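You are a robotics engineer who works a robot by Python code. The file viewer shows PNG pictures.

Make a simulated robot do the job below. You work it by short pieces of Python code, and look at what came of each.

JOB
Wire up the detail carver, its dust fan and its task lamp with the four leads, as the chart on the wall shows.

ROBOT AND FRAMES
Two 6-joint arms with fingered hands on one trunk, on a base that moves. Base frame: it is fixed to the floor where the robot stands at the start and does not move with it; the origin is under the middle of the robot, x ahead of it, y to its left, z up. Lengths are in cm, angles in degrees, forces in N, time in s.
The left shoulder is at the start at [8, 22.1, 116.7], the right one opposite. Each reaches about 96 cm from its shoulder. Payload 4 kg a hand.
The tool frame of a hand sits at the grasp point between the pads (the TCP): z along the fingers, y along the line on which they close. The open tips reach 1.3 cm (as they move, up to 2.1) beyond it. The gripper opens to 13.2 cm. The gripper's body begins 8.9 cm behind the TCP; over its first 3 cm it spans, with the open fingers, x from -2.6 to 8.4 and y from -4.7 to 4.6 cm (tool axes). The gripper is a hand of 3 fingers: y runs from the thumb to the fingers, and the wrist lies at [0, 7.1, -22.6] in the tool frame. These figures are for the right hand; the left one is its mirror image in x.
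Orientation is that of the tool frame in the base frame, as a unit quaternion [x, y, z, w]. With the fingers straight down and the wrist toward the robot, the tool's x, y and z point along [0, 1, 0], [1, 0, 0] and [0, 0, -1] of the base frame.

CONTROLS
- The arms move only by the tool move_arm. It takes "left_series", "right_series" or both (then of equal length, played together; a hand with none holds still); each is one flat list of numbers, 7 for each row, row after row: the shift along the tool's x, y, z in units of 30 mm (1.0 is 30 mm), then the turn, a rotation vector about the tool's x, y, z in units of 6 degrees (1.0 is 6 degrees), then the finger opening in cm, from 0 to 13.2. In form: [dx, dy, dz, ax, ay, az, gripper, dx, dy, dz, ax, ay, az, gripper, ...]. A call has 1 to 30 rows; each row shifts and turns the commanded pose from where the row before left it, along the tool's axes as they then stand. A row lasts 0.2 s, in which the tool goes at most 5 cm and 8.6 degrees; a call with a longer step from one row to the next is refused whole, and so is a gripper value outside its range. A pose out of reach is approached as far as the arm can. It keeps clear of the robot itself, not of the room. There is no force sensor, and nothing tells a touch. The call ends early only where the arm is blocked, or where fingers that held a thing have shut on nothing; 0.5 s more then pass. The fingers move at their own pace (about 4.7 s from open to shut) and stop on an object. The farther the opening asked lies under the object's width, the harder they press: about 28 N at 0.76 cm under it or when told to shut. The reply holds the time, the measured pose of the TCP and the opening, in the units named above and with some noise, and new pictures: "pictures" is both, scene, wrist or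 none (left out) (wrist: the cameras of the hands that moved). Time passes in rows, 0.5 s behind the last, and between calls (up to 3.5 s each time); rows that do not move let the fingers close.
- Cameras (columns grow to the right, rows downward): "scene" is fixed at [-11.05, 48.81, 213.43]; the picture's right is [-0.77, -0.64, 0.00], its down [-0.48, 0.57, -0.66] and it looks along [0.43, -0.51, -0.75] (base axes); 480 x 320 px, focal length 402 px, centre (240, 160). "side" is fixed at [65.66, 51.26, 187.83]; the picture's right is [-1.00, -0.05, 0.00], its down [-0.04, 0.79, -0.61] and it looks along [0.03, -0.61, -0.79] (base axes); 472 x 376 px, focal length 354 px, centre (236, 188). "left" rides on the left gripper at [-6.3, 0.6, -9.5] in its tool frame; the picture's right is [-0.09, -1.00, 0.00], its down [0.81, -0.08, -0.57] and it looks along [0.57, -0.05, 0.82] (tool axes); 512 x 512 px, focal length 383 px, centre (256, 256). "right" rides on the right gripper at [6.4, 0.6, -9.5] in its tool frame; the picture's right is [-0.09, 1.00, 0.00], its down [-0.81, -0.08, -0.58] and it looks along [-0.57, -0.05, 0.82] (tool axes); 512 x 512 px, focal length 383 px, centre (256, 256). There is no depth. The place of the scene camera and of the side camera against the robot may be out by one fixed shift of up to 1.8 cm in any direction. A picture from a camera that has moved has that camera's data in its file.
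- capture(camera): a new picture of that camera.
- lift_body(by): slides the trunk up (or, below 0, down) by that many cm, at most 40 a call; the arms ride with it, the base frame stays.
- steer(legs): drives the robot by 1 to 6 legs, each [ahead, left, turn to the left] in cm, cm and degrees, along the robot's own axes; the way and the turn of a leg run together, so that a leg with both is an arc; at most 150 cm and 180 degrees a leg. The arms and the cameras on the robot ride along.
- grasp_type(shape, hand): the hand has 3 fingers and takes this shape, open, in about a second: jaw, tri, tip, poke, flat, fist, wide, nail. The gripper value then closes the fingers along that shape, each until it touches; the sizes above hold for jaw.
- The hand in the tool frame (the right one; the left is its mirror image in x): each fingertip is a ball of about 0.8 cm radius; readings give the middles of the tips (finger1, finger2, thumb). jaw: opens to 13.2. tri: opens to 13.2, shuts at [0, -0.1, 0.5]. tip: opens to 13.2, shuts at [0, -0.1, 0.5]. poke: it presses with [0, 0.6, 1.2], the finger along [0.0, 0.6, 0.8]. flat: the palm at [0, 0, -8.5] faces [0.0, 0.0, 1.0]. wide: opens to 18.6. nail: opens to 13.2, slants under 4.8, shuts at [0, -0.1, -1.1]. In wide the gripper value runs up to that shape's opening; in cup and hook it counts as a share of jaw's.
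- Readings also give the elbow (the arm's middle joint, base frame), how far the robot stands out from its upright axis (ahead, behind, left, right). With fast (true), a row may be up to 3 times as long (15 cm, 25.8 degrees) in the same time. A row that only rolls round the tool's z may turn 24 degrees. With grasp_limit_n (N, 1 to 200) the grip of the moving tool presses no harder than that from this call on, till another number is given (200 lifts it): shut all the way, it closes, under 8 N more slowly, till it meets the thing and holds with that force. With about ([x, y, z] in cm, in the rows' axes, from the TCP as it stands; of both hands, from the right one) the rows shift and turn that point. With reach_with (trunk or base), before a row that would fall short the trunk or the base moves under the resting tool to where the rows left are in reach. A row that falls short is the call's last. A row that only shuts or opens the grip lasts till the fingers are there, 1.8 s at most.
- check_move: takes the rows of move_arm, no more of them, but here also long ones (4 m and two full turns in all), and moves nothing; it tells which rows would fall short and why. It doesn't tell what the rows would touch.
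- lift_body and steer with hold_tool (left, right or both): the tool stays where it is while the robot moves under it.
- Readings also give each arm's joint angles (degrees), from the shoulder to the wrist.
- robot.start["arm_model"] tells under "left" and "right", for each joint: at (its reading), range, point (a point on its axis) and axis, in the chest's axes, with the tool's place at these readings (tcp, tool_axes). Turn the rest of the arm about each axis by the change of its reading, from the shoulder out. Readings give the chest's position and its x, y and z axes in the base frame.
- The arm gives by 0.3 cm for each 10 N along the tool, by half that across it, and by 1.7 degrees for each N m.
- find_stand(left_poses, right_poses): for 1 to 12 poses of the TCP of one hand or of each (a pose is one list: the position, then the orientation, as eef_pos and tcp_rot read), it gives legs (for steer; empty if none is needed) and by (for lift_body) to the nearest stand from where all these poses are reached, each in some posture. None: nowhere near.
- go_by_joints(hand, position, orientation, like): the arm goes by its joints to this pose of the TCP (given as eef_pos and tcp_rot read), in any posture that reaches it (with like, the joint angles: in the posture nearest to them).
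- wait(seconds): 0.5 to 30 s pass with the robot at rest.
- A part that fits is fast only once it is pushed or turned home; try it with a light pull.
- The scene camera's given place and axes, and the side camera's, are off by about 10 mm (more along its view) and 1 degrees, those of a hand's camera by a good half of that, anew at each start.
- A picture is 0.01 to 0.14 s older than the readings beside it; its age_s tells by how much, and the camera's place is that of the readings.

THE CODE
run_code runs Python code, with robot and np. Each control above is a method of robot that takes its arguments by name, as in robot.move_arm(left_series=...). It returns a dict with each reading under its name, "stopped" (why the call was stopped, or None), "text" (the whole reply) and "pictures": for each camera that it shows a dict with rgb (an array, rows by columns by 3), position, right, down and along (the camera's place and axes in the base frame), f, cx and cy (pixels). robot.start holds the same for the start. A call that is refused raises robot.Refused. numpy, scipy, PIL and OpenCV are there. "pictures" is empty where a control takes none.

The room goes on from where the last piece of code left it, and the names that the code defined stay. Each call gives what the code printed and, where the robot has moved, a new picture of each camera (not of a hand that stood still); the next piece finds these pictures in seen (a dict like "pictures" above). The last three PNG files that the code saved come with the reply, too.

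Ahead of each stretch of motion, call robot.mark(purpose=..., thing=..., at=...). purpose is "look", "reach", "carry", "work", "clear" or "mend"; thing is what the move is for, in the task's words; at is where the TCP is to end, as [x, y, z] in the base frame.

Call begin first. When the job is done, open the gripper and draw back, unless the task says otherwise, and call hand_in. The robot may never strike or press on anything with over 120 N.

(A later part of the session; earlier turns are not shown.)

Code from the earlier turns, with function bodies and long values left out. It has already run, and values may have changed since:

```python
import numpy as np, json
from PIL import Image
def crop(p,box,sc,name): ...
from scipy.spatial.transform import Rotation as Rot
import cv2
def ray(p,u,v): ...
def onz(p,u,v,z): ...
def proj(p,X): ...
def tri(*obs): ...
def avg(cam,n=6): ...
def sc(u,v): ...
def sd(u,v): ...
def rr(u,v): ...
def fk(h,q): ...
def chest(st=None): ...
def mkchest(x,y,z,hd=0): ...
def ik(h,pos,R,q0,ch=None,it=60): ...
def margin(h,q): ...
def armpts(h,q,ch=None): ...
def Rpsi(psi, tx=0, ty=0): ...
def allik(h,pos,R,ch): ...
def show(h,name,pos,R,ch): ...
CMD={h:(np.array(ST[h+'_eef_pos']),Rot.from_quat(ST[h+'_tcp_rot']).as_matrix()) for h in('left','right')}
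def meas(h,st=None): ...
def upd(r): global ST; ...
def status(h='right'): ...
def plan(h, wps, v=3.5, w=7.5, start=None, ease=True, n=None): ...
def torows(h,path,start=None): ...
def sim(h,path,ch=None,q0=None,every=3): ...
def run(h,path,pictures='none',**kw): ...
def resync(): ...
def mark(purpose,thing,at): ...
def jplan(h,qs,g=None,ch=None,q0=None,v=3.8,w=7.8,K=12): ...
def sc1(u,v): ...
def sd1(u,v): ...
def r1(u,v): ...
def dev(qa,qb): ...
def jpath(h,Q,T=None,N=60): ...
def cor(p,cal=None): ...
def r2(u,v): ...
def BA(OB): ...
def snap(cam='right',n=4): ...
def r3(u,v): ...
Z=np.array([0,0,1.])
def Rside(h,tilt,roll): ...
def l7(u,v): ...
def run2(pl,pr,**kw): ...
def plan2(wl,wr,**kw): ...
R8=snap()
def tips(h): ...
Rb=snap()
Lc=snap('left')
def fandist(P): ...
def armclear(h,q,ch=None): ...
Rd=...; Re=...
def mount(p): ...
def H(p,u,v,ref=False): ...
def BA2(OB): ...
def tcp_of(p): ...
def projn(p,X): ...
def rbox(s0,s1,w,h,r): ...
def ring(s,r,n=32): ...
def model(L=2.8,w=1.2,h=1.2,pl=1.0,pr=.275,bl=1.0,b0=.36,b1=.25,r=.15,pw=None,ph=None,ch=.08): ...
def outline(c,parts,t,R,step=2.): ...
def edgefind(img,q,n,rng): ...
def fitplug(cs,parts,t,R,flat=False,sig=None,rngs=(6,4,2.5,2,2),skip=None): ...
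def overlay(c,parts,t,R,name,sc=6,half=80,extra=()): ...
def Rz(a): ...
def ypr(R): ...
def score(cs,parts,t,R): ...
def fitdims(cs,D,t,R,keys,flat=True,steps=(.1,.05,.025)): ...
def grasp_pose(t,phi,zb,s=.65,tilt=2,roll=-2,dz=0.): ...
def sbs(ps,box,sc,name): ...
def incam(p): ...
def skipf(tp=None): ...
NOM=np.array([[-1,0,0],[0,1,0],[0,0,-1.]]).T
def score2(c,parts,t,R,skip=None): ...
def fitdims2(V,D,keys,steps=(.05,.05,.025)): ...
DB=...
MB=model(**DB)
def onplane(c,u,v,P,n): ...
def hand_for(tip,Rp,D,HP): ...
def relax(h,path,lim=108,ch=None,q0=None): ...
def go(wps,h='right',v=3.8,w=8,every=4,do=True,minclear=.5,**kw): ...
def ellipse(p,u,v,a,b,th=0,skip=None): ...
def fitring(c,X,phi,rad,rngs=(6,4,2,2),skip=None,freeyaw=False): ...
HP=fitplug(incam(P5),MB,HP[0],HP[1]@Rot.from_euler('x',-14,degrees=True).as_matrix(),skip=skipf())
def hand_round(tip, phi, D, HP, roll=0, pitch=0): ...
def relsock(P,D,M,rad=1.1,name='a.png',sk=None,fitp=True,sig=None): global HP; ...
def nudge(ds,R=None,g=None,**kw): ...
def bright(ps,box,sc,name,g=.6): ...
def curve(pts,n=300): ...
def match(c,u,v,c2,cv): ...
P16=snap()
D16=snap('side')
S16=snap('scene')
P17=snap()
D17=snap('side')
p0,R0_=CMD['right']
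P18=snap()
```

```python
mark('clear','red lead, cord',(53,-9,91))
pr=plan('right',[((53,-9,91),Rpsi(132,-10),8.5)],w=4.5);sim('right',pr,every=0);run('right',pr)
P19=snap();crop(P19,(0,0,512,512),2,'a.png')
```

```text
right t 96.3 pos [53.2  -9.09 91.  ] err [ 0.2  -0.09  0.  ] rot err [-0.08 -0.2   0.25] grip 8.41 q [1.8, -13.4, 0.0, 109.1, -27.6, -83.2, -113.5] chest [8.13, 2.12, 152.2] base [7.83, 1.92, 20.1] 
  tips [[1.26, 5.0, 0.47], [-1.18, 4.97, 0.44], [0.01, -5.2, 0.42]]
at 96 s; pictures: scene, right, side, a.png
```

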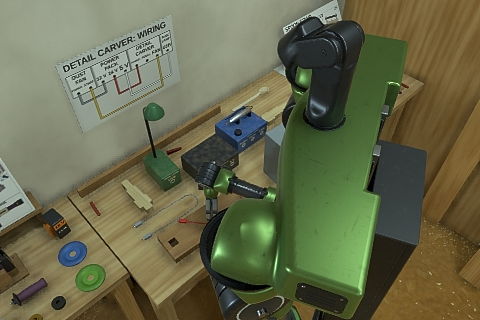

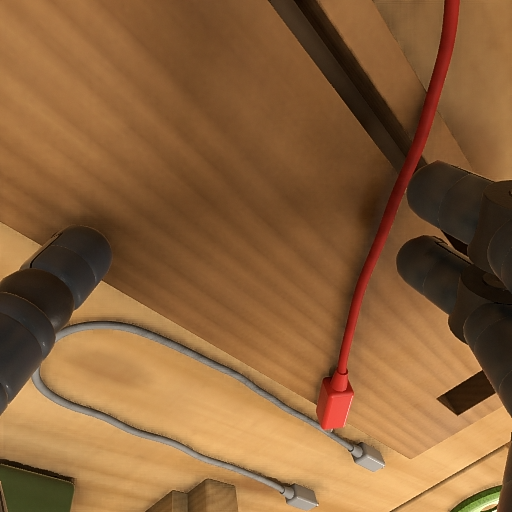

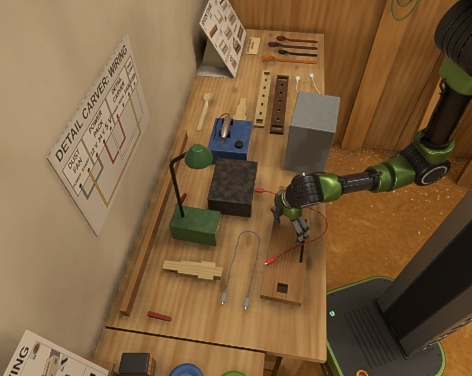

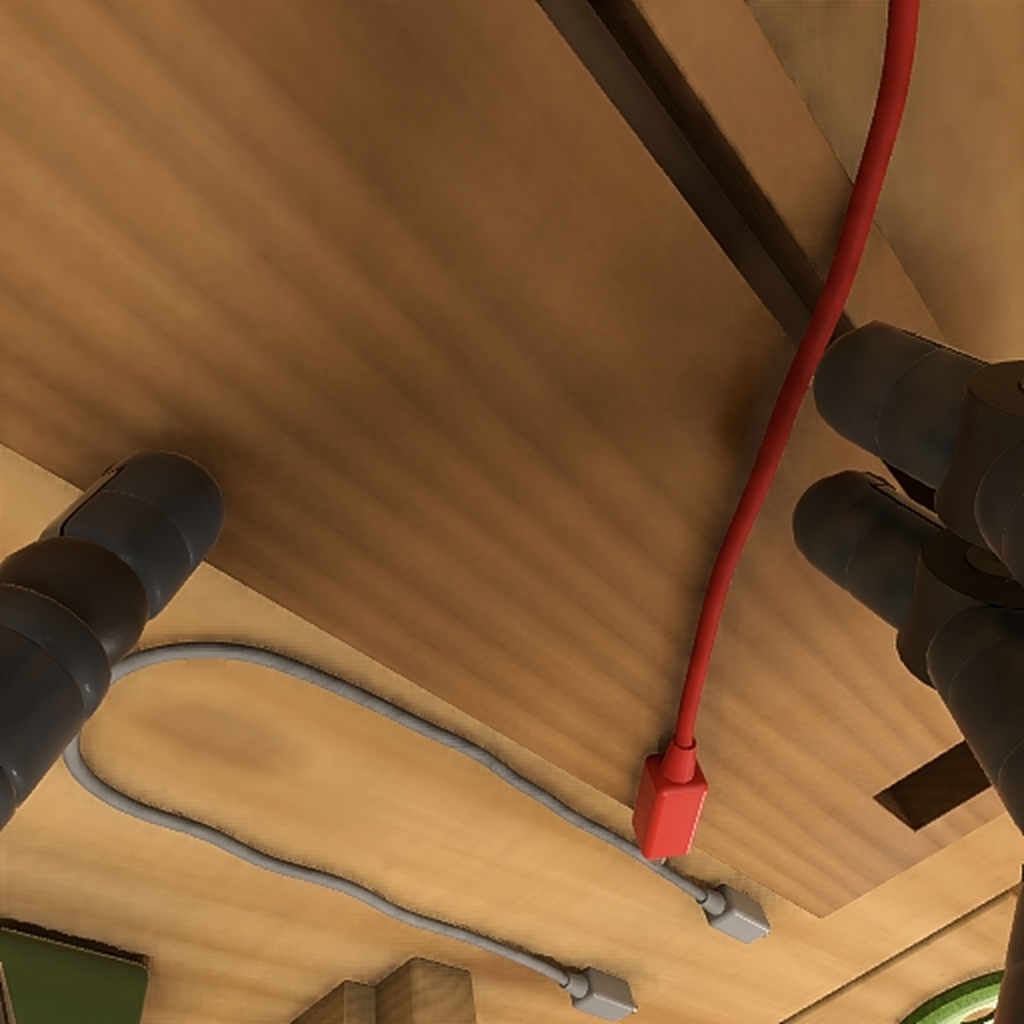

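```python
def initplug(c,rear,front,z,L=2.7):
    # rear: boot end pixel, front: middle of the body's front top edge
    a=onz(c,*rear,z);b=onz(c,*front,z+.6);phi=np.degrees(np.arctan2(*(b-a)[1::-1]));u=Rz(phi)[:,0]
    m=(a+u*1.0+b-u*L)/2;m[2]=z;return m,Rz(phi)
c=cor(P19);t,R=initplug(c,(342,372),(333,429),88.85);print(t,ypr(R))
t,R=fitplug(c,MB,t,R,sig=[2,2,.15,15,5,20]);print(t,ypr(R))
pg,Rg=grasp_pose(t,ypr(R)[0],88.2)
mark('reach','red lead, second plug',pg)
pr=plan('right',[((54,-6,91.5),Rpsi(130,-6),6),(pg+2.8*Z,Rg,2.7)],v=1.3);sim('right',pr,every=0);run('right',pr)
P20=snap();c=cor(P20);t,R=fitplug(c,MB,t,R,sig=[2,2,.3,15,5,20],rngs=(14,10,6,4,2.5,2),skip=skipf());print(t,ypr(R));overlay(c,MB,t,R,'a.png',sc=4,half=120)
```

```text
[58.01 -0.02 88.85] [33.69  0.    0.  ]
fit n 74 median px 0.5
[58.14  0.14 88.79] [34.72  3.39 10.73]
right t 98.8 pos [58.7   0.47 90.71] err [ 0.05 -0.14 -0.06] rot err [ 0.15 -0.02 -0.1 ] grip 3.0 q [-14.0, -0.5, 0.0, 95.0, -37.9, -91.6, -91.8] chest [8.16, 2.15, 152.2] base [7.83, 1.92, 20.1] 
  tips [[1.19, 2.33, -1.13], [-1.22, 2.31, -1.12], [0.01, -2.15, -1.32]]
fit n 145 median px 0.29
[57.91  0.15 88.8 ] [35.11 -0.14  3.21]
at 99 s; pictures: scene, right, side, a.png
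```

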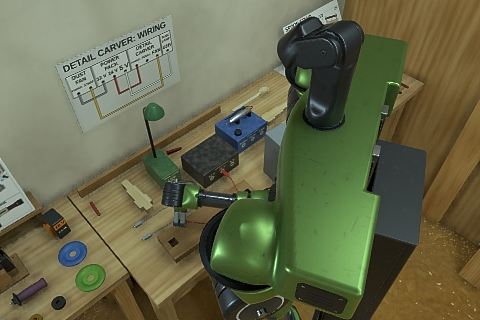

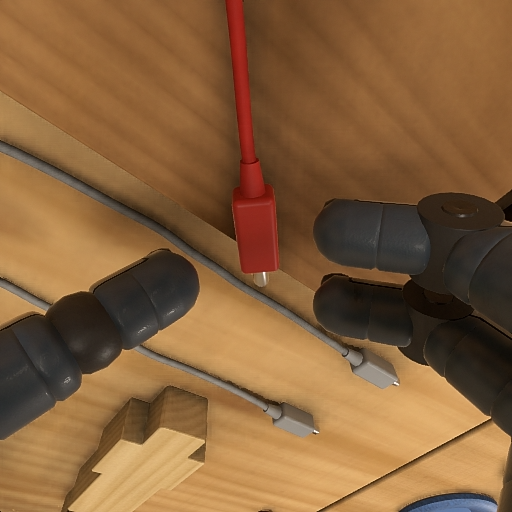

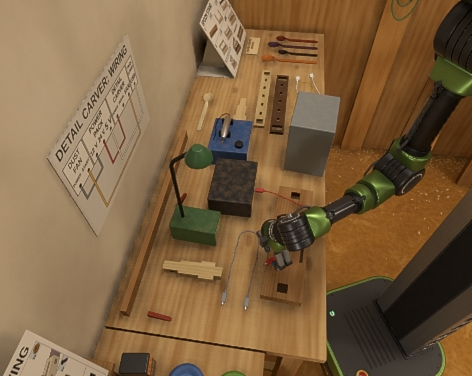

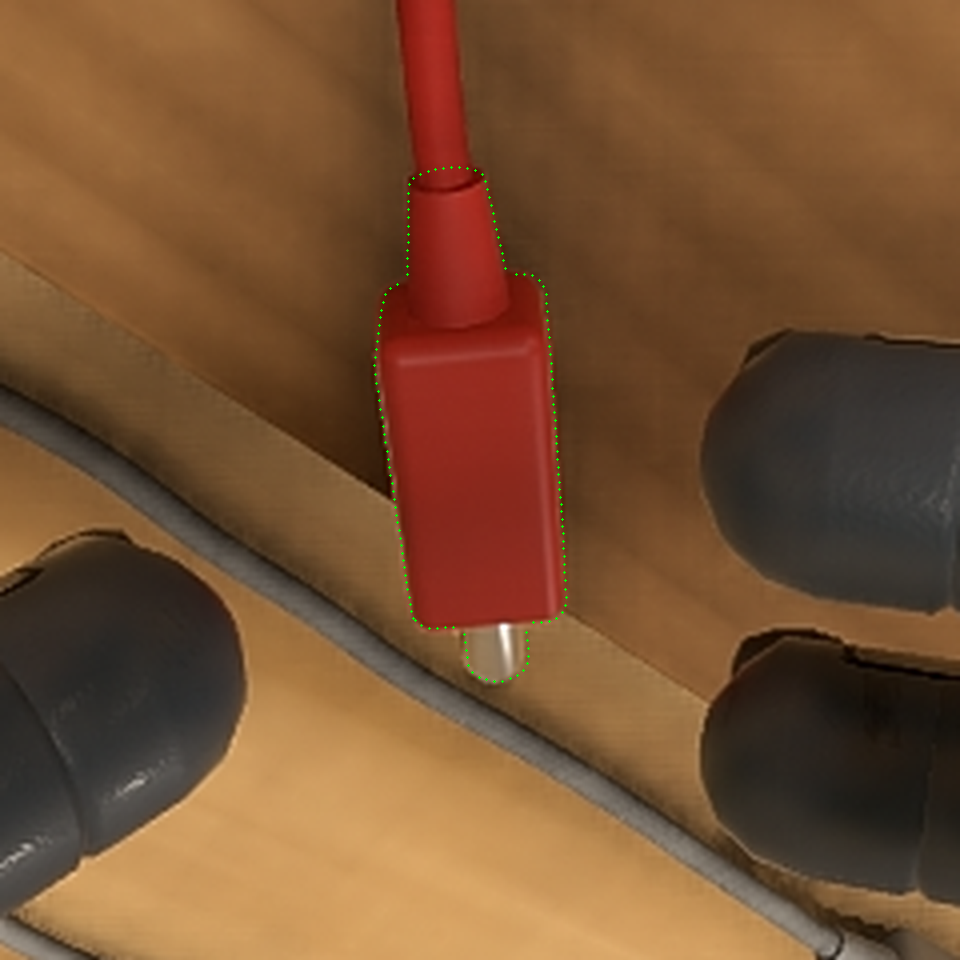

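```python
def pick(t,phi,zb,M,thing,s=.65,tilt=2,roll=-5,F=17,op=2.5,dz=-.06,lift=True):
    global HP,PK
    pg,Rg=grasp_pose(t,phi,zb,s,tilt,roll,dz)
    mark('reach',thing,pg)
    pr=plan('right',[(pg+1.0*Z,Rg,op),(pg,Rg,op)],v=1.1)
    run('right',pr+[(pg,Rg,op),(pg,Rg,0),(pg,Rg,0),(pg,Rg,0)]+([(pg+d*Z,Rg,0) for d in(.5,1.3,2.3,3.3)] if lift else []),grasp_limit_n=F)
    PK=snap();HP=(np.array([.6,.08,-.88]),NOM@Rot.from_euler('ZYX',[-5,tilt,roll],degrees=True).as_matrix())
    HP=fitplug(incam(PK),M,*HP,rngs=(10,7,5,3,2,2),skip=skipf());print(HP[0],ypr(NOM.T@HP[1]));overlay(incam(PK),M,*HP,'a.png',sc=5,half=95)
pick(t,35.1,88.15,MB,'red lead, second plug')
print(tri((cor(Rd),21.5,243),(cor(Re),44.5,209.5),(cor(Lc),209,484),(cor(Rb),33.5,232)))
print(tri((cor(Rd),31.5,146.5),(cor(Re),57.5,116.5),(cor(R8),8.5,220)))
```

```text
right t 102.7 pos [58.35  0.46 91.06] err [-0.04 -0.21 -0.08] rot err [ 0.21 -0.23 -0.19] grip 0.85 q [-12.6, -1.0, 0.0, 96.7, -34.9, -91.5, -93.7] chest [8.17, 2.17, 152.2] base [7.83, 1.92, 20.1] 
  tips [[1.24, 1.09, -1.09], [-1.2, 1.16, -1.12], [0.05, -1.1, -1.37]]
fit n 79 median px 0.2
[ 0.47  0.11 -0.59] [ -8.04  -5.39 -11.55]
(array([ 67.  , -42.77,  89.04]), [0.10405028419271754, 0.09152215490565281, 0.1381416642818829, 0.0656303530517479])
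(array([ 65.72, -53.97,  89.16]), [0.07160010996921555, 0.07623920308744665, 0.007795140965313889])
at 103 s; pictures: scene, right, side, a.png
```

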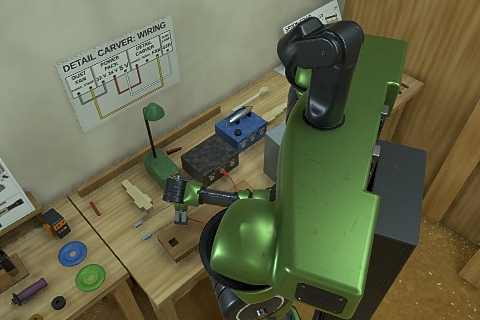

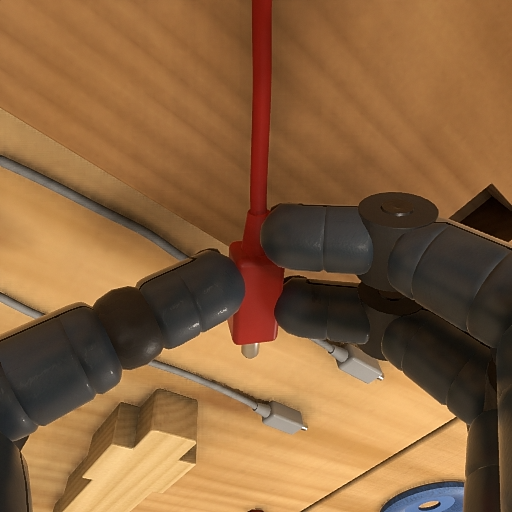

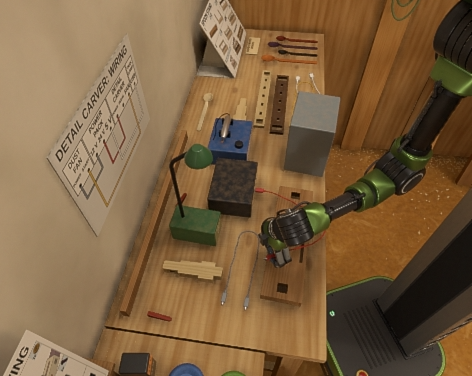

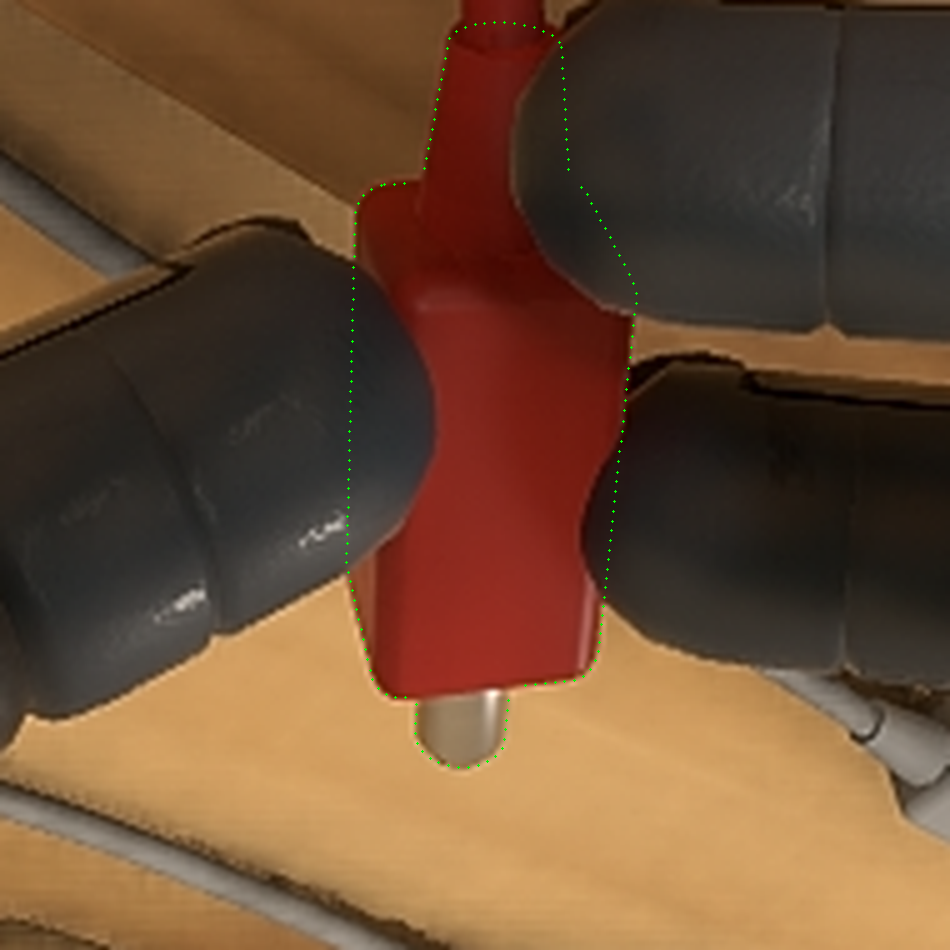

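```python
SK=np.array([67.0,-42.77,89.1]);PH=-6.5
pa,Ra_=hand_round(SK-1.5*Rz(PH)[:,0],PH,DB,HP);print(pa,Ra_)
cam=np.array([[8.4,y,z] for y in(-1.5,2.5) for z in(-8.5,-12)]);print(fandist(pa+cam@Ra_.T))
mark('carry','red lead, second plug to carver POWER',pa)
go([((59,-6,95),Rpsi(115)),((61,-24,97.5),Ra_),(pa+[0,3,8.5],),(pa+[0,0,5],),(pa,)],v=3.4)
def overl(P,S,rad=1.1):
    im=np.array(Image.fromarray((255*(P['rgb']/255.)**.7).astype(np.uint8)).resize((1024,1024),Image.LANCZOS))
    for q in projn(cor(P),S+ring(0,rad,40)@Rz(PH).T): cv2.circle(im,tuple((q*2).round().astype(int).tolist()),1,(0,255,255),-1)
    Image.fromarray(im).save('b.png')
Q1=snap();overl(Q1,SK);S,tip,Rp=relsock(Q1,DB,MB)
```

```text
[ 62.3  -42.27  88.47] [[-1.   -0.03 -0.09]
 [-0.03  1.    0.01]
 [ 0.09  0.01 -1.  ]]
[2.8  3.12 1.86 2.19]
0 [58.5 -0.7 92.2] [-11.  -1.   0.  98. -36. -94. -94.] e 0.0 m 21 elb [ 26. -14. 115.] wr [ 55.   4. 115.]
4 [ 59.8 -13.2  96.5] [   5.   -1.    0.  105.  -41. -102. -101.] e 0.0 m 13 elb [ 26. -15. 115.] wr [ 59.  -6. 119.]
8 [ 61.3 -26.9  97.5] [  26.    4.    0.  101.  -40. -101. -109.] e 0.0 m 14 elb [ 29. -17. 115.] wr [ 63. -20. 120.]
12 [ 62.3 -40.2  96.6] [  43.   10.    0.   91.  -37.  -88. -120.] e 0.0 m 27 elb [ 33. -20. 116.] wr [ 64. -33. 119.]
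15 [ 62.3 -42.3  88.5] [  45.   12.    0.   75.  -38.  -75. -113.] e 0.0 m 40 elb [ 33. -21. 116.] wr [ 64. -35. 111.]
rows 16 margin 11.7 arm-fan 4.3 every row is in reach
right t 107.2 pos [ 62.12 -42.25  88.54] err [-0.18  0.02  0.07] rot err [ 0.12  0.04 -0.05] grip 0.84 q [45.3, 11.7, 0.0, 76.1, -37.9, -75.6, -113.0] chest [8.08, 1.81, 152.23] base [7.83, 1.92, 20.1] 
  tips [[1.24, 1.09, -1.09], [-1.2, 1.16, -1.12], [0.05, -1.1, -1.37]]
fit n 74 median px 0.25
ring [ 66.74 -42.8   89.39  -6.5 ] n 90 med 0.14
in hand [ 0.56  0.13 -0.67] [ -8.7   -5.4  -11.77] tip [-3.04 -0.42 -1.02]
tip rel socket [-1.33  0.11 -0.14] ypr [ -0.84   0.09 -11.68] tcp-cmd [-0.02  0.1   0.06]
at 107 s; pictures: scene, right, side, b.png, a.png
```

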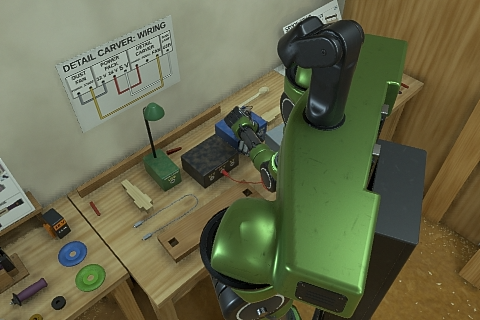

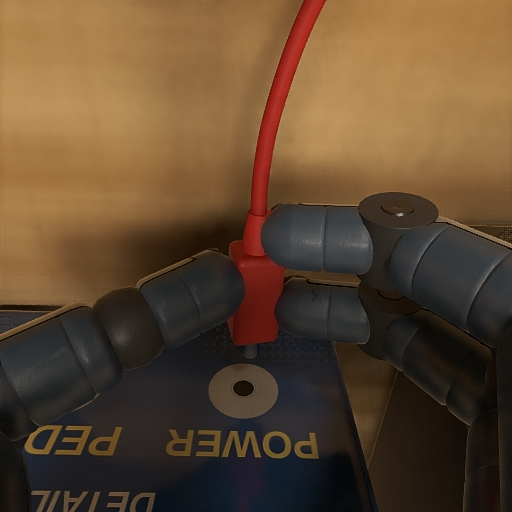

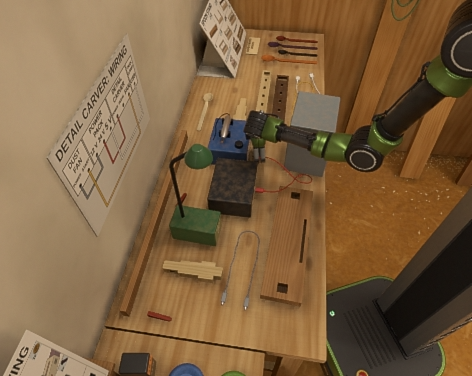

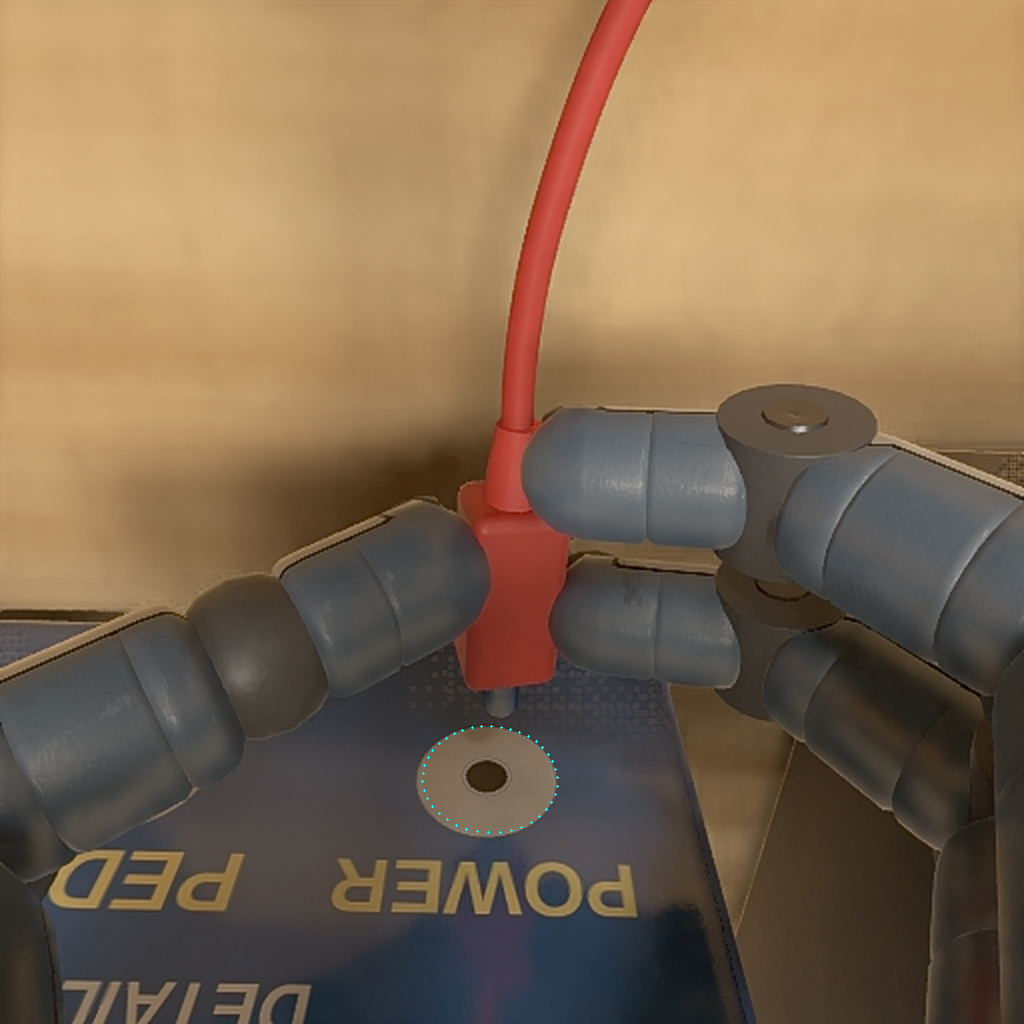

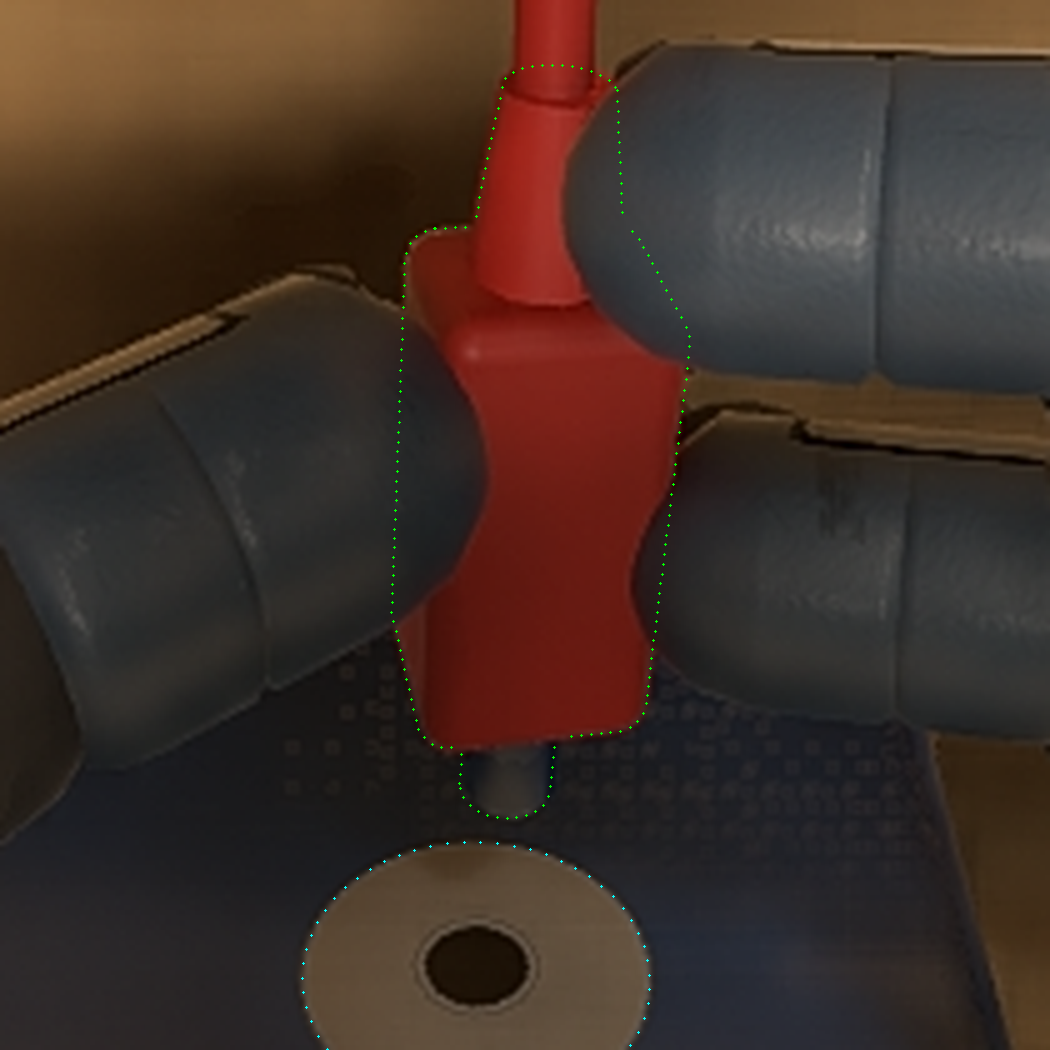

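```python
def faceyaw(P,a,b):
    A=onz(cor(P),*a,90);B_=onz(cor(P),*b,90);return np.degrees(np.arctan2(*(B_-A)[1::-1]))-90
print(faceyaw(Q1,(45,425.5),(317,433)));fitring(cor(Q1),S,PH,1.1,freeyaw=True)
SK=S.copy()
def align(S,tip,Rp,gap=.15,dz=.04,fixroll=False,pitch=0,n=None):
    e=ypr(Rz(PH).T@Rp);Rd=Rz(PH)@Rot.from_euler('ZYX',[0,pitch,0 if fixroll else e[2]],degrees=True).as_matrix()@Rp.T
    p0,R0_=CMD['right'];arm=tip-TCPM
    d=S+Rz(PH)@[-gap,0,dz]-tip;p1=p0+d+arm-Rd@arm
    pr=plan('right',[(p1,Rd@R0_)],v=.6,w=3,ease=False,n=n);return run('right',pr)
PH=float(np.clip(faceyaw(Q1,(45,425.5),(317,433)),-8,-5));TCPM=tcp_of(Q1)[0]
mark('work','red lead, second plug into carver POWER',CMD['right'][0]+2.3*Rz(PH)[:,0])
align(S,tip,Rp)
Q2=snap();S,tip,Rp=relsock(Q2,DB,MB,sig=[.1,.1,.1,3,3,3])
```

```text
-6.373300552926864
ring [ 66.74 -42.8   89.39  -5.77] n 90 med 0.07
right t 108.2 pos [ 63.26 -42.58  88.55] err [-0.2  -0.01 -0.09] rot err [-0.06 -0.11 -0.2 ] grip 0.84 q [44.9, 13.2, 0.0, 74.3, -38.2, -74.8, -112.9] chest [8.09, 1.81, 152.23] base [7.83, 1.92, 20.1] 
  tips [[1.24, 1.09, -1.09], [-1.2, 1.16, -1.12], [0.05, -1.1, -1.37]]
fit n 70 median px 0.2
ring [ 66.66 -42.94  89.49  -6.37] n 69 med 0.15
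in hand [ 0.55  0.13 -0.66] [ -8.65  -5.53 -12.13] tip [-3.04 -0.42 -1.01]
tip rel socket [-0.21  0.04 -0.02] ypr [  0.01  -0.36 -12.38] tcp-cmd [-0.14 -0.02  0.11]
at 108 s; pictures: scene, right, side, a.png
```

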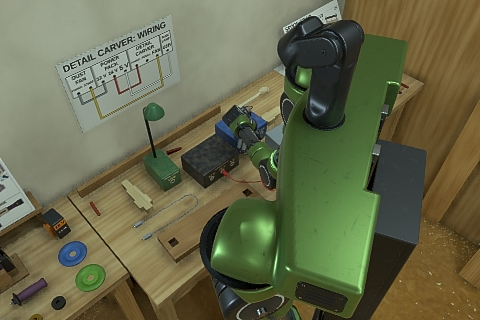

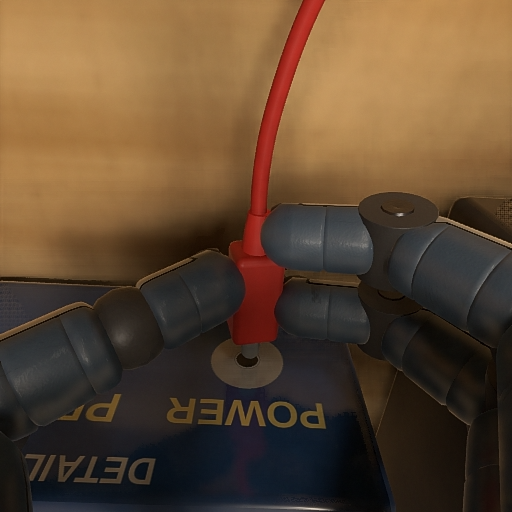

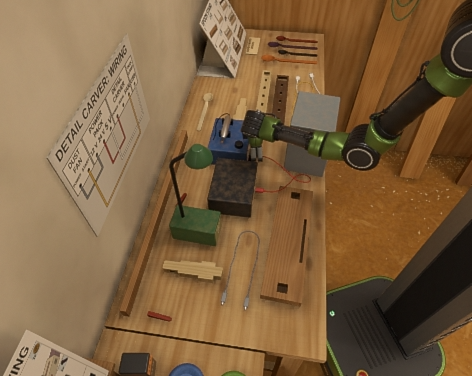

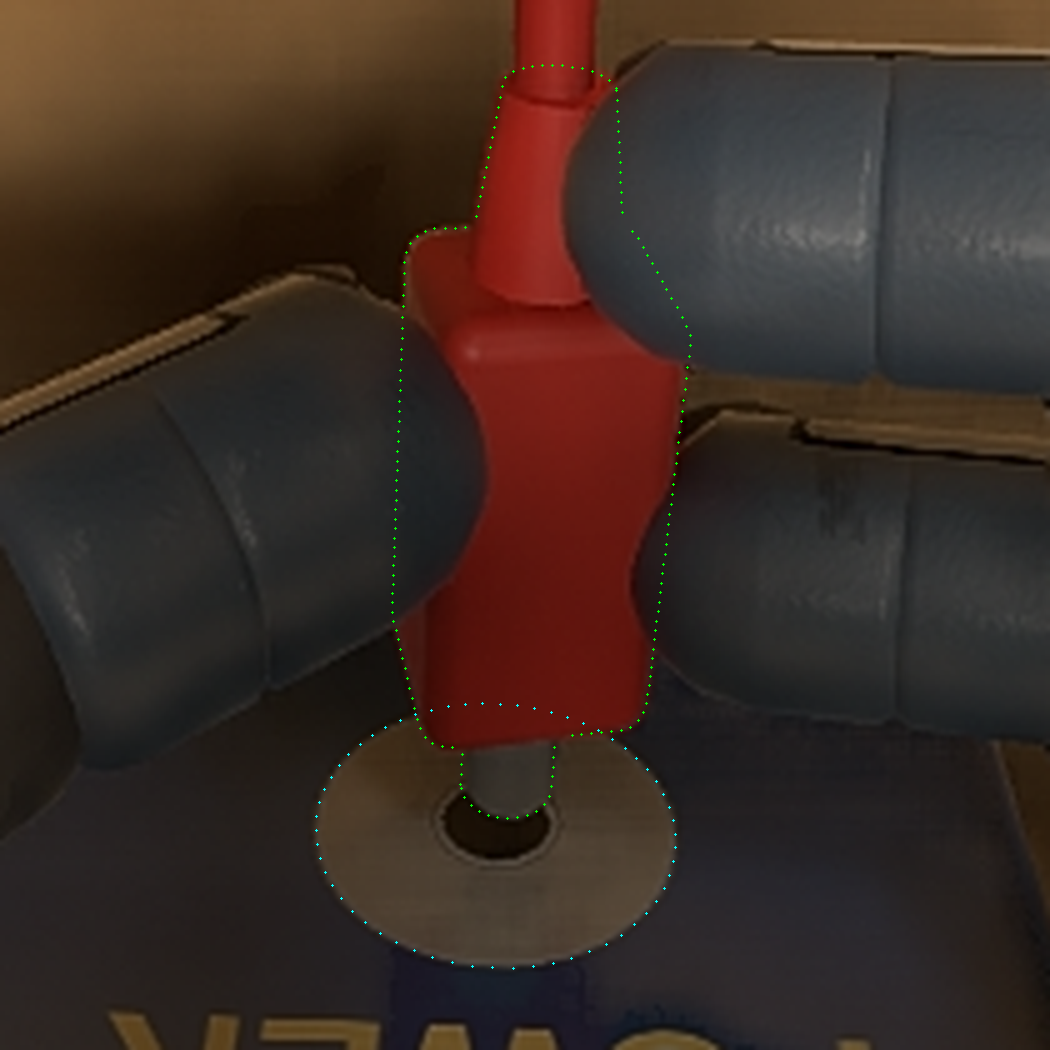

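```python
PH=-5.9
nudge([(d,-.03,0) for d in(.2,.45,.75,1.05,1.35,1.6,1.75)])
Q3=snap();S,tip,Rp=relsock(Q3,DB,MB,sig=[.1,.1,.1,3,3,3])
```

```text
right t 110.0 pos [ 64.6  -42.71  88.53] err [-0.6   0.07 -0.11] rot err [-0.19  0.01 -0.43] grip 0.8 q [44.4, 15.8, 0.0, 70.3, -38.5, -74.2, -111.5] chest [7.78, 1.9, 152.28] base [7.82, 1.92, 20.1] 
  tips [[1.24, 1.09, -1.09], [-1.2, 1.16, -1.12], [0.05, -1.1, -1.37]]
fit n 65 median px 0.18
ring [ 66.72 -42.83  89.35  -5.9 ] n 28 med 0.07
in hand [ 0.6   0.14 -0.58] [ -8.36  -7.51 -14.13] tip [-2.98 -0.38 -1.06]
tip rel socket [ 1.05 -0.01 -0.12] ypr [ -0.32  -2.33 -14.3 ] tcp-cmd [-0.51  0.06 -0.2 ]
at 110 s; pictures: scene, right, side, a.png
```

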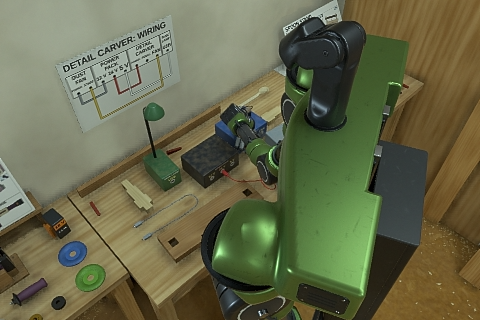

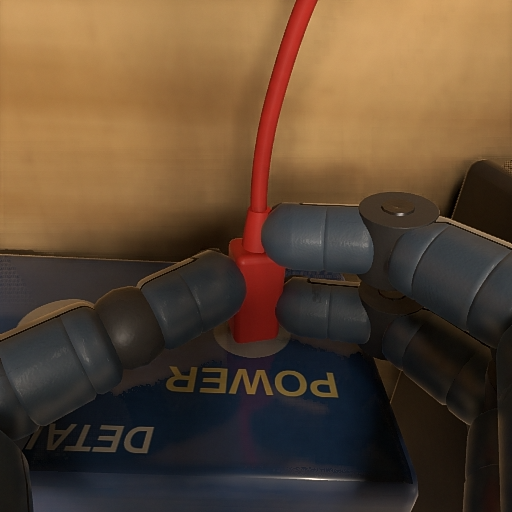

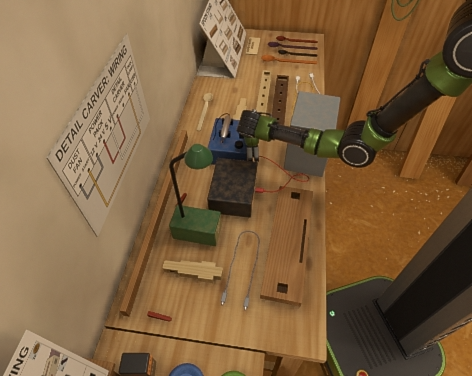

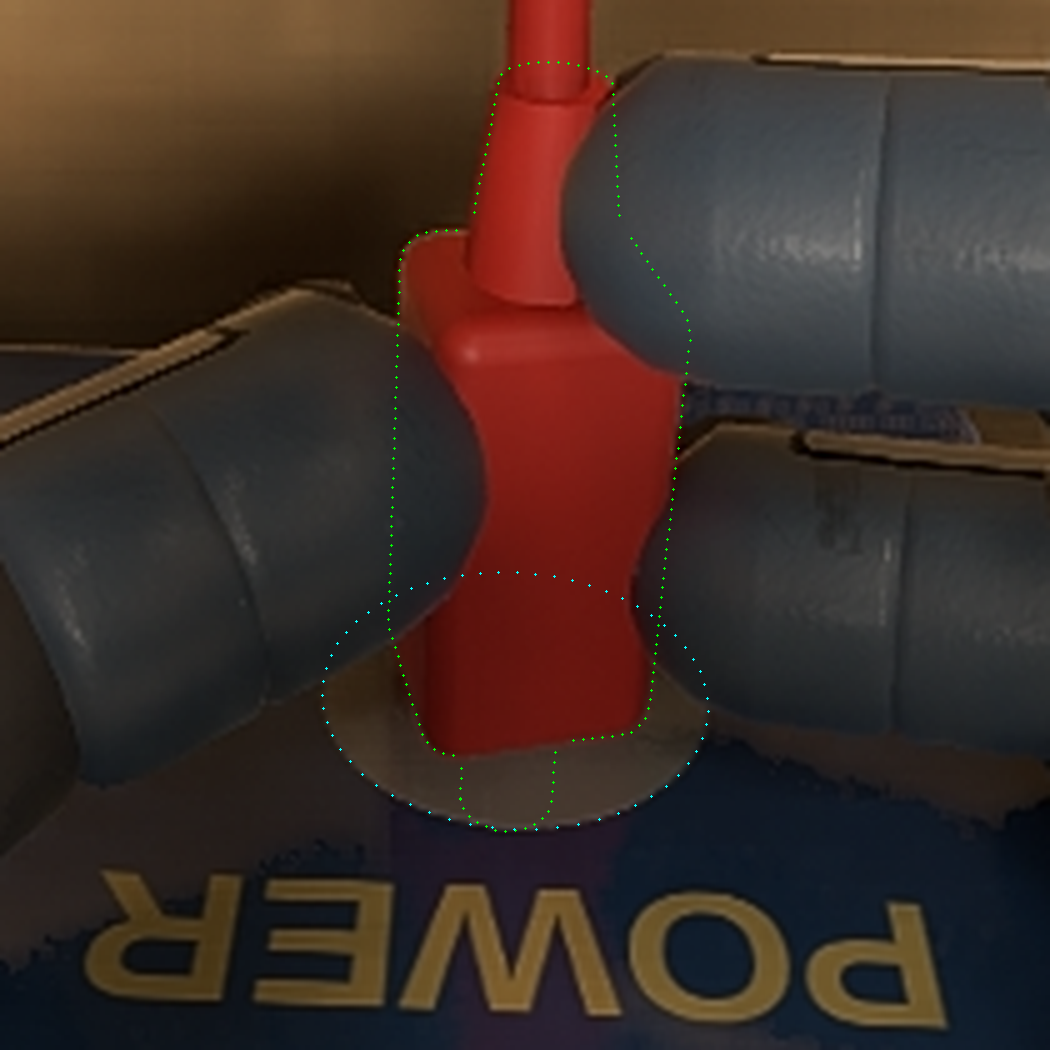

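```python
d0=((tip-S)@Rz(PH))@[1,0,1]
mark('work','red lead, light pull on the second plug',CMD['right'][0]-.75*Rz(PH)[:,0])
nudge([(-.35,0,0),(-.65,0,0),(-.75,0,0)])
Q4=snap();S,tip,Rp=relsock(Q4,DB,MB,sig=[.1,.1,.1,3,3,3]);d1=((tip-S)@Rz(PH))@[1,0,1];print(d0,d1)
bright([Q3,Q4],(205,280,305,380),5,'a.png')
if abs(d1-d0)<.05:
    mark('clear','red lead, second plug',CMD['right'][0]+[-1,0,8])
    nudge([(.2,0,-.05)],g=2.7);Q5=snap()
    p0,R0_=CMD['right'];go([(p0+[-.5,0,2.5],),(p0+[-1.3,-3,9],Rpsi(88)),((63.5,-50,110.5),Rpsi(100,0,-5))])
    Q6=snap();D6=snap('side');crop(D6,(215,110,345,230),7,'b.png');crop(Q5,(130,130,400,400),3,'c.png')
```

```text
right t 111.2 pos [ 64.49 -42.83  88.5 ] err [ 0.04 -0.13 -0.14] rot err [-0.29 -0.22 -0.31] grip 0.79 q [44.6, 15.2, 0.0, 71.4, -38.4, -74.2, -112.0] chest [8.17, 1.84, 152.12] base [7.85, 1.92, 20.2] 
  tips [[1.24, 1.09, -1.09], [-1.2, 1.16, -1.12], [0.05, -1.1, -1.37]]
fit n 65 median px 0.21
ring [ 66.76 -42.85  89.31  -5.9 ] n 29 med 0.06
in hand [ 0.52  0.12 -0.56] [ -8.19  -7.77 -14.33] tip [-3.06 -0.39 -1.05]
tip rel socket [ 1.02 -0.01 -0.09] ypr [  0.02  -2.63 -14.56] tcp-cmd [ 0.17  0.03 -0.19]
0.9340537978645103 0.9387136449906814
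right t 112.1 pos [ 64.65 -42.8   88.26] err [-0.   -0.07 -0.33] rot err [-0.07  0.01 -0.43] grip 2.34 q [44.5, 15.4, 0.0, 70.9, -38.5, -74.1, -111.7] chest [8.12, 1.82, 152.12] base [7.82, 1.92, 20.1] 
  tips [[1.27, 1.86, -1.11], [-1.2, 1.9, -1.07], [0.0, -1.91, -1.33]]
0 [ 64.3 -42.7  90.2] [  44.   15.    0.   75.  -38.  -77. -114.] e 0.0 m 38 elb [ 35. -22. 117.] wr [ 66. -36. 113.]
4 [ 63.4 -47.6 102.5] [  52.   14.    0.   96.  -31.  -85. -128.] e 0.0 m 30 elb [ 34. -23. 117.] wr [ 62. -41. 125.]
7 [ 63.5 -50.  110.5] [  56.   18.    0.  104.  -24.  -89. -141.] e 0.0 m 26 elb [ 35. -25. 118.] wr [ 60. -43. 133.]
rows 8 margin 25.9 arm-fan 5.2 every row is in reach
right t 114.3 pos [ 63.39 -50.14 110.4 ] err [-0.11 -0.14 -0.1 ] rot err [-0.1   0.04 -0.01] grip 2.73 q [56.3, 18.0, 0.0, 104.8, -23.4, -88.9, -141.2] chest [8.07, 1.77, 152.19] base [7.83, 1.92, 20.1] 
  tips [[1.26, 2.26, -1.12], [-1.25, 2.11, -1.12], [0.04, -2.31, -1.21]]
at 114 s; pictures: scene, right, side, a.png, b.png, c.png
```

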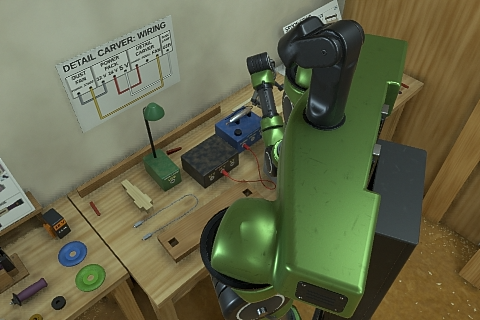

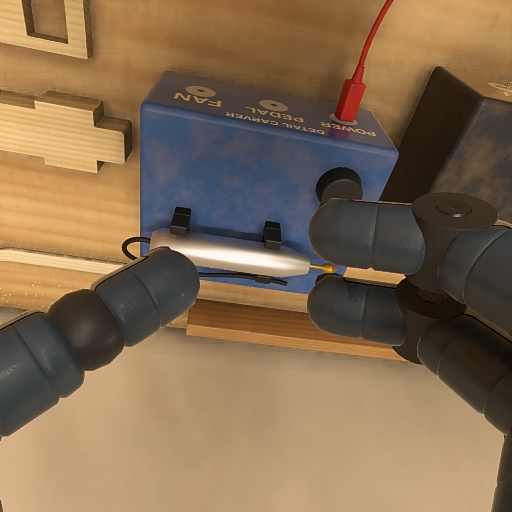

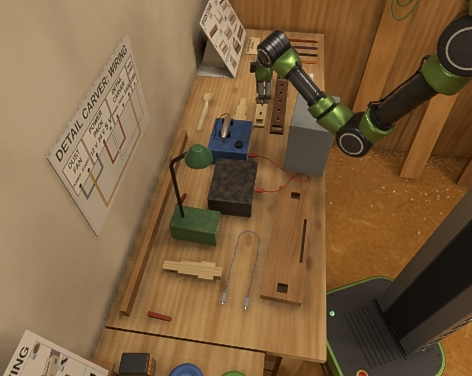

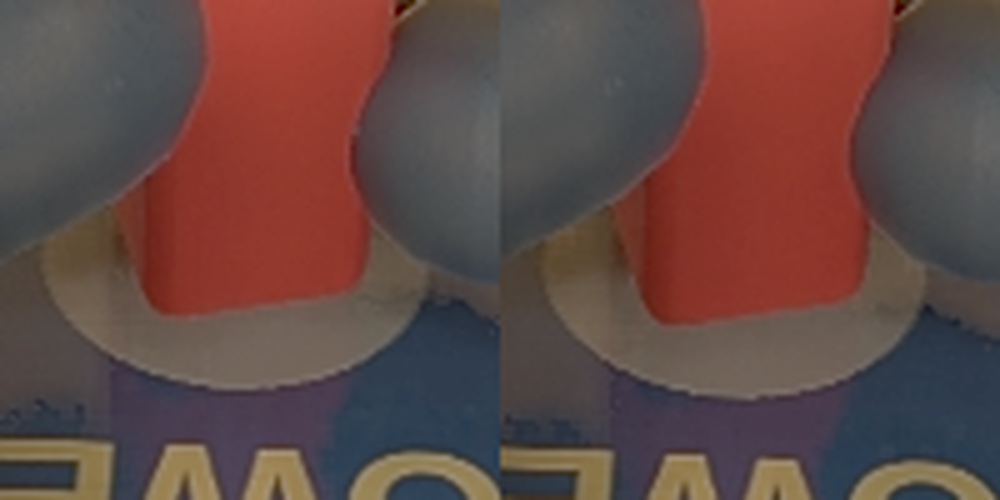

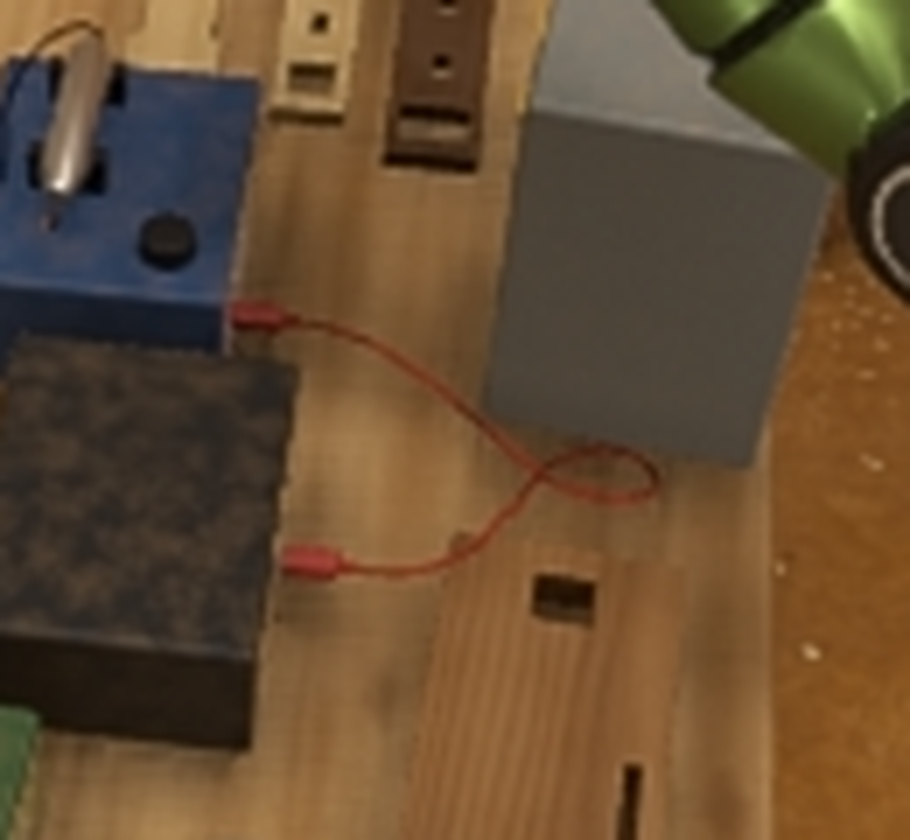

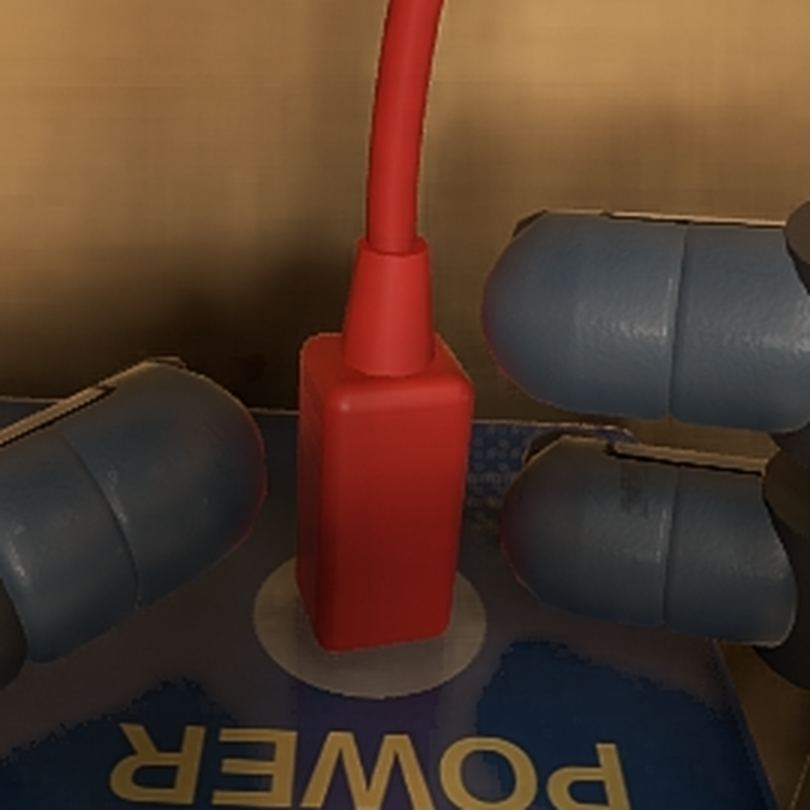

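```python
def test(name,p,R,ch,q7=-110,h='right'):
    q,e=ik(h,p,R,[0,15,0,85,np.sign(q7)*30,-80,q7],ch);print('  ',name,q.round(),'e',round(e,1),'m',round(margin(h,q)),'fan',round(armclear(h,q,ch),1))
for b in[(4,-46,0),(4,-54,0),(0,-50,0),(6,-50,-10)]:
    ch=mkchest(b[0],b[1],152.2,b[2]);print(b)
    test('y1',(42.8,-65.9,85),Rpsi(168,-3,-2),ch,-140);test('y1up',(42.8,-66.5,96),Rpsi(168,-3,-2),ch,-140)
    test('y2',(47,-65,85),Rpsi(165,-3,-10),ch,-140)
    for roll in(-20,-35): test(f'FAN{roll}',(61.5,-53.5,88.5),Rpsi(91,roll),ch)
    test('START',(41,-52,88.5),Rpsi(88,-10,-10),ch)
    test('w2',(37.6,-99,85),Rpsi(-10),ch,-60)
    test('now',*CMD['right'],ch)
for y in(-20,-28,-36): test(f'hold {y}',*CMD['right'],mkchest(4,y,152.2,0))
```

```text
(4, -46, 0)
   y1 [  -6.  -19.    0.  102.  -13.  -48. -156.] e 0.0 m 16 fan 4.8
   y1up [  -5.  -20.    0.  122.   -9.  -66. -161.] e 0.0 m 11 fan 9.8
   y2 [  -2.  -14.    0.   98.   -4.  -46. -158.] e 0.0 m 14 fan 5.8
   FAN-20 [-15.  22.   0.  63. -19. -90. -75.] e 0.0 m 25 fan 1.4
   FAN-35 [ -9.  20.   0.  64.  -5. -85. -82.] e 0.0 m 30 fan 3.0
   START [ -38.  -10.    0.  101.  -29. -104.  -50.] e 0.0 m 11 fan -2.3
   w2 [  45.   14.    0.   67.  -24. -114.  -38.] e 0.0 m 1 fan 22.0
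   now [ -27.   29.    0.   86.  -45. -116.  -92.] e 0.0 m -1 fan 8.3
(4, -54, 0)
   y1 [ -23.  -16.    0.  100.  -24.  -54. -135.] e 0.0 m 37 fan 4.8
   y1up [ -22.  -17.    0.  119.  -19.  -71. -144.] e 0.0 m 28 fan 9.8
   y2 [ -17.  -12.    0.   96.  -16.  -49. -137.] e 0.0 m 35 fan 5.8
   FAN-20 [-24.  27.   0.  54. -18. -90. -66.] e 0.0 m 25 fan 2.6
   FAN-35 [-17.  24.   0.  58.  -5. -84. -73.] e 0.0 m 31 fan 4.5
   START [ -47.   -1.    0.   93.  -27. -108.  -41.] e 0.0 m 7 fan -2.3
   w2 [  37.    5.    0.   79.  -19. -119.  -31.] e 0.0 m -4 fan 26.0
   now [ -34.   36.    0.   75.  -44. -118.  -83.] e 0.0 m -3 fan 10.6
(0, -50, 0)
   y1 [ -13.  -12.    0.   97.  -17.  -51. -147.] e 0.0 m 25 fan 4.8
   y1up [ -12.  -13.    0.  116.  -14.  -69. -154.] e 0.0 m 18 fan 9.8
   y2 [  -9.   -8.    0.   92.   -9.  -47. -149.] e 0.0 m 23 fan 5.8
   FAN-20 [-18.  33.   0.  45. -19. -85. -70.] e 0.0 m 30 fan 2.9
   FAN-35 [-12.  30.   0.  48.  -5. -79. -78.] e 0.0 m 36 fan 4.2
   START [ -39.   -1.    0.   92.  -29. -104.  -49.] e 0.0 m 11 fan -2.3
   w2 [  38.   14.    0.   66.  -19. -116.  -31.] e 0.0 m -1 fan 25.9
   now [ -29.   38.    0.   71.  -43. -113.  -86.] e 0.0 m 2 fan 11.3
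(6, -50, -10)
   y1 [ -26.  -15.    0.   99.  -19.  -52. -144.] e 0.0 m 28 fan 4.8
   y1up [ -25.  -16.    0.  118.  -15.  -69. -151.] e 0.0 m 21 fan 9.8
   y2 [ -21.  -10.    0.   95.  -11.  -48. -145.] e 0.0 m 27 fan 5.8
   FAN-20 [-30.  29.   0.  52. -19. -88. -69.] e 0.0 m 27 fan 2.5
   FAN-35 [-24.  26.   0.  55.  -5. -82. -77.] e 0.0 m 33 fan 4.1
   START [ -52.   -3.    0.   94.  -28. -106.  -46.] e 0.0 m 9 fan -2.3
   w2 [  28.   10.    0.   72.  -20. -117.  -32.] e 0.0 m -2 fan 25.4
   now [ -41.   36.    0.   75.  -44. -115.  -86.] e 0.0 m 0 fan 10.6
   hold -20 [   2.   21.    0.  100.  -39. -103. -115.] e 0.0 m 12 fan 6.1
   hold -28 [  -8.   22.    0.   99.  -42. -108. -109.] e 0.0 m 7 fan 6.0
   hold -36 [ -17.   24.    0.   95.  -44. -113. -101.] e 0.0 m 2 fan 6.4
at 114 s; pictures: none, as the robot has not moved
```

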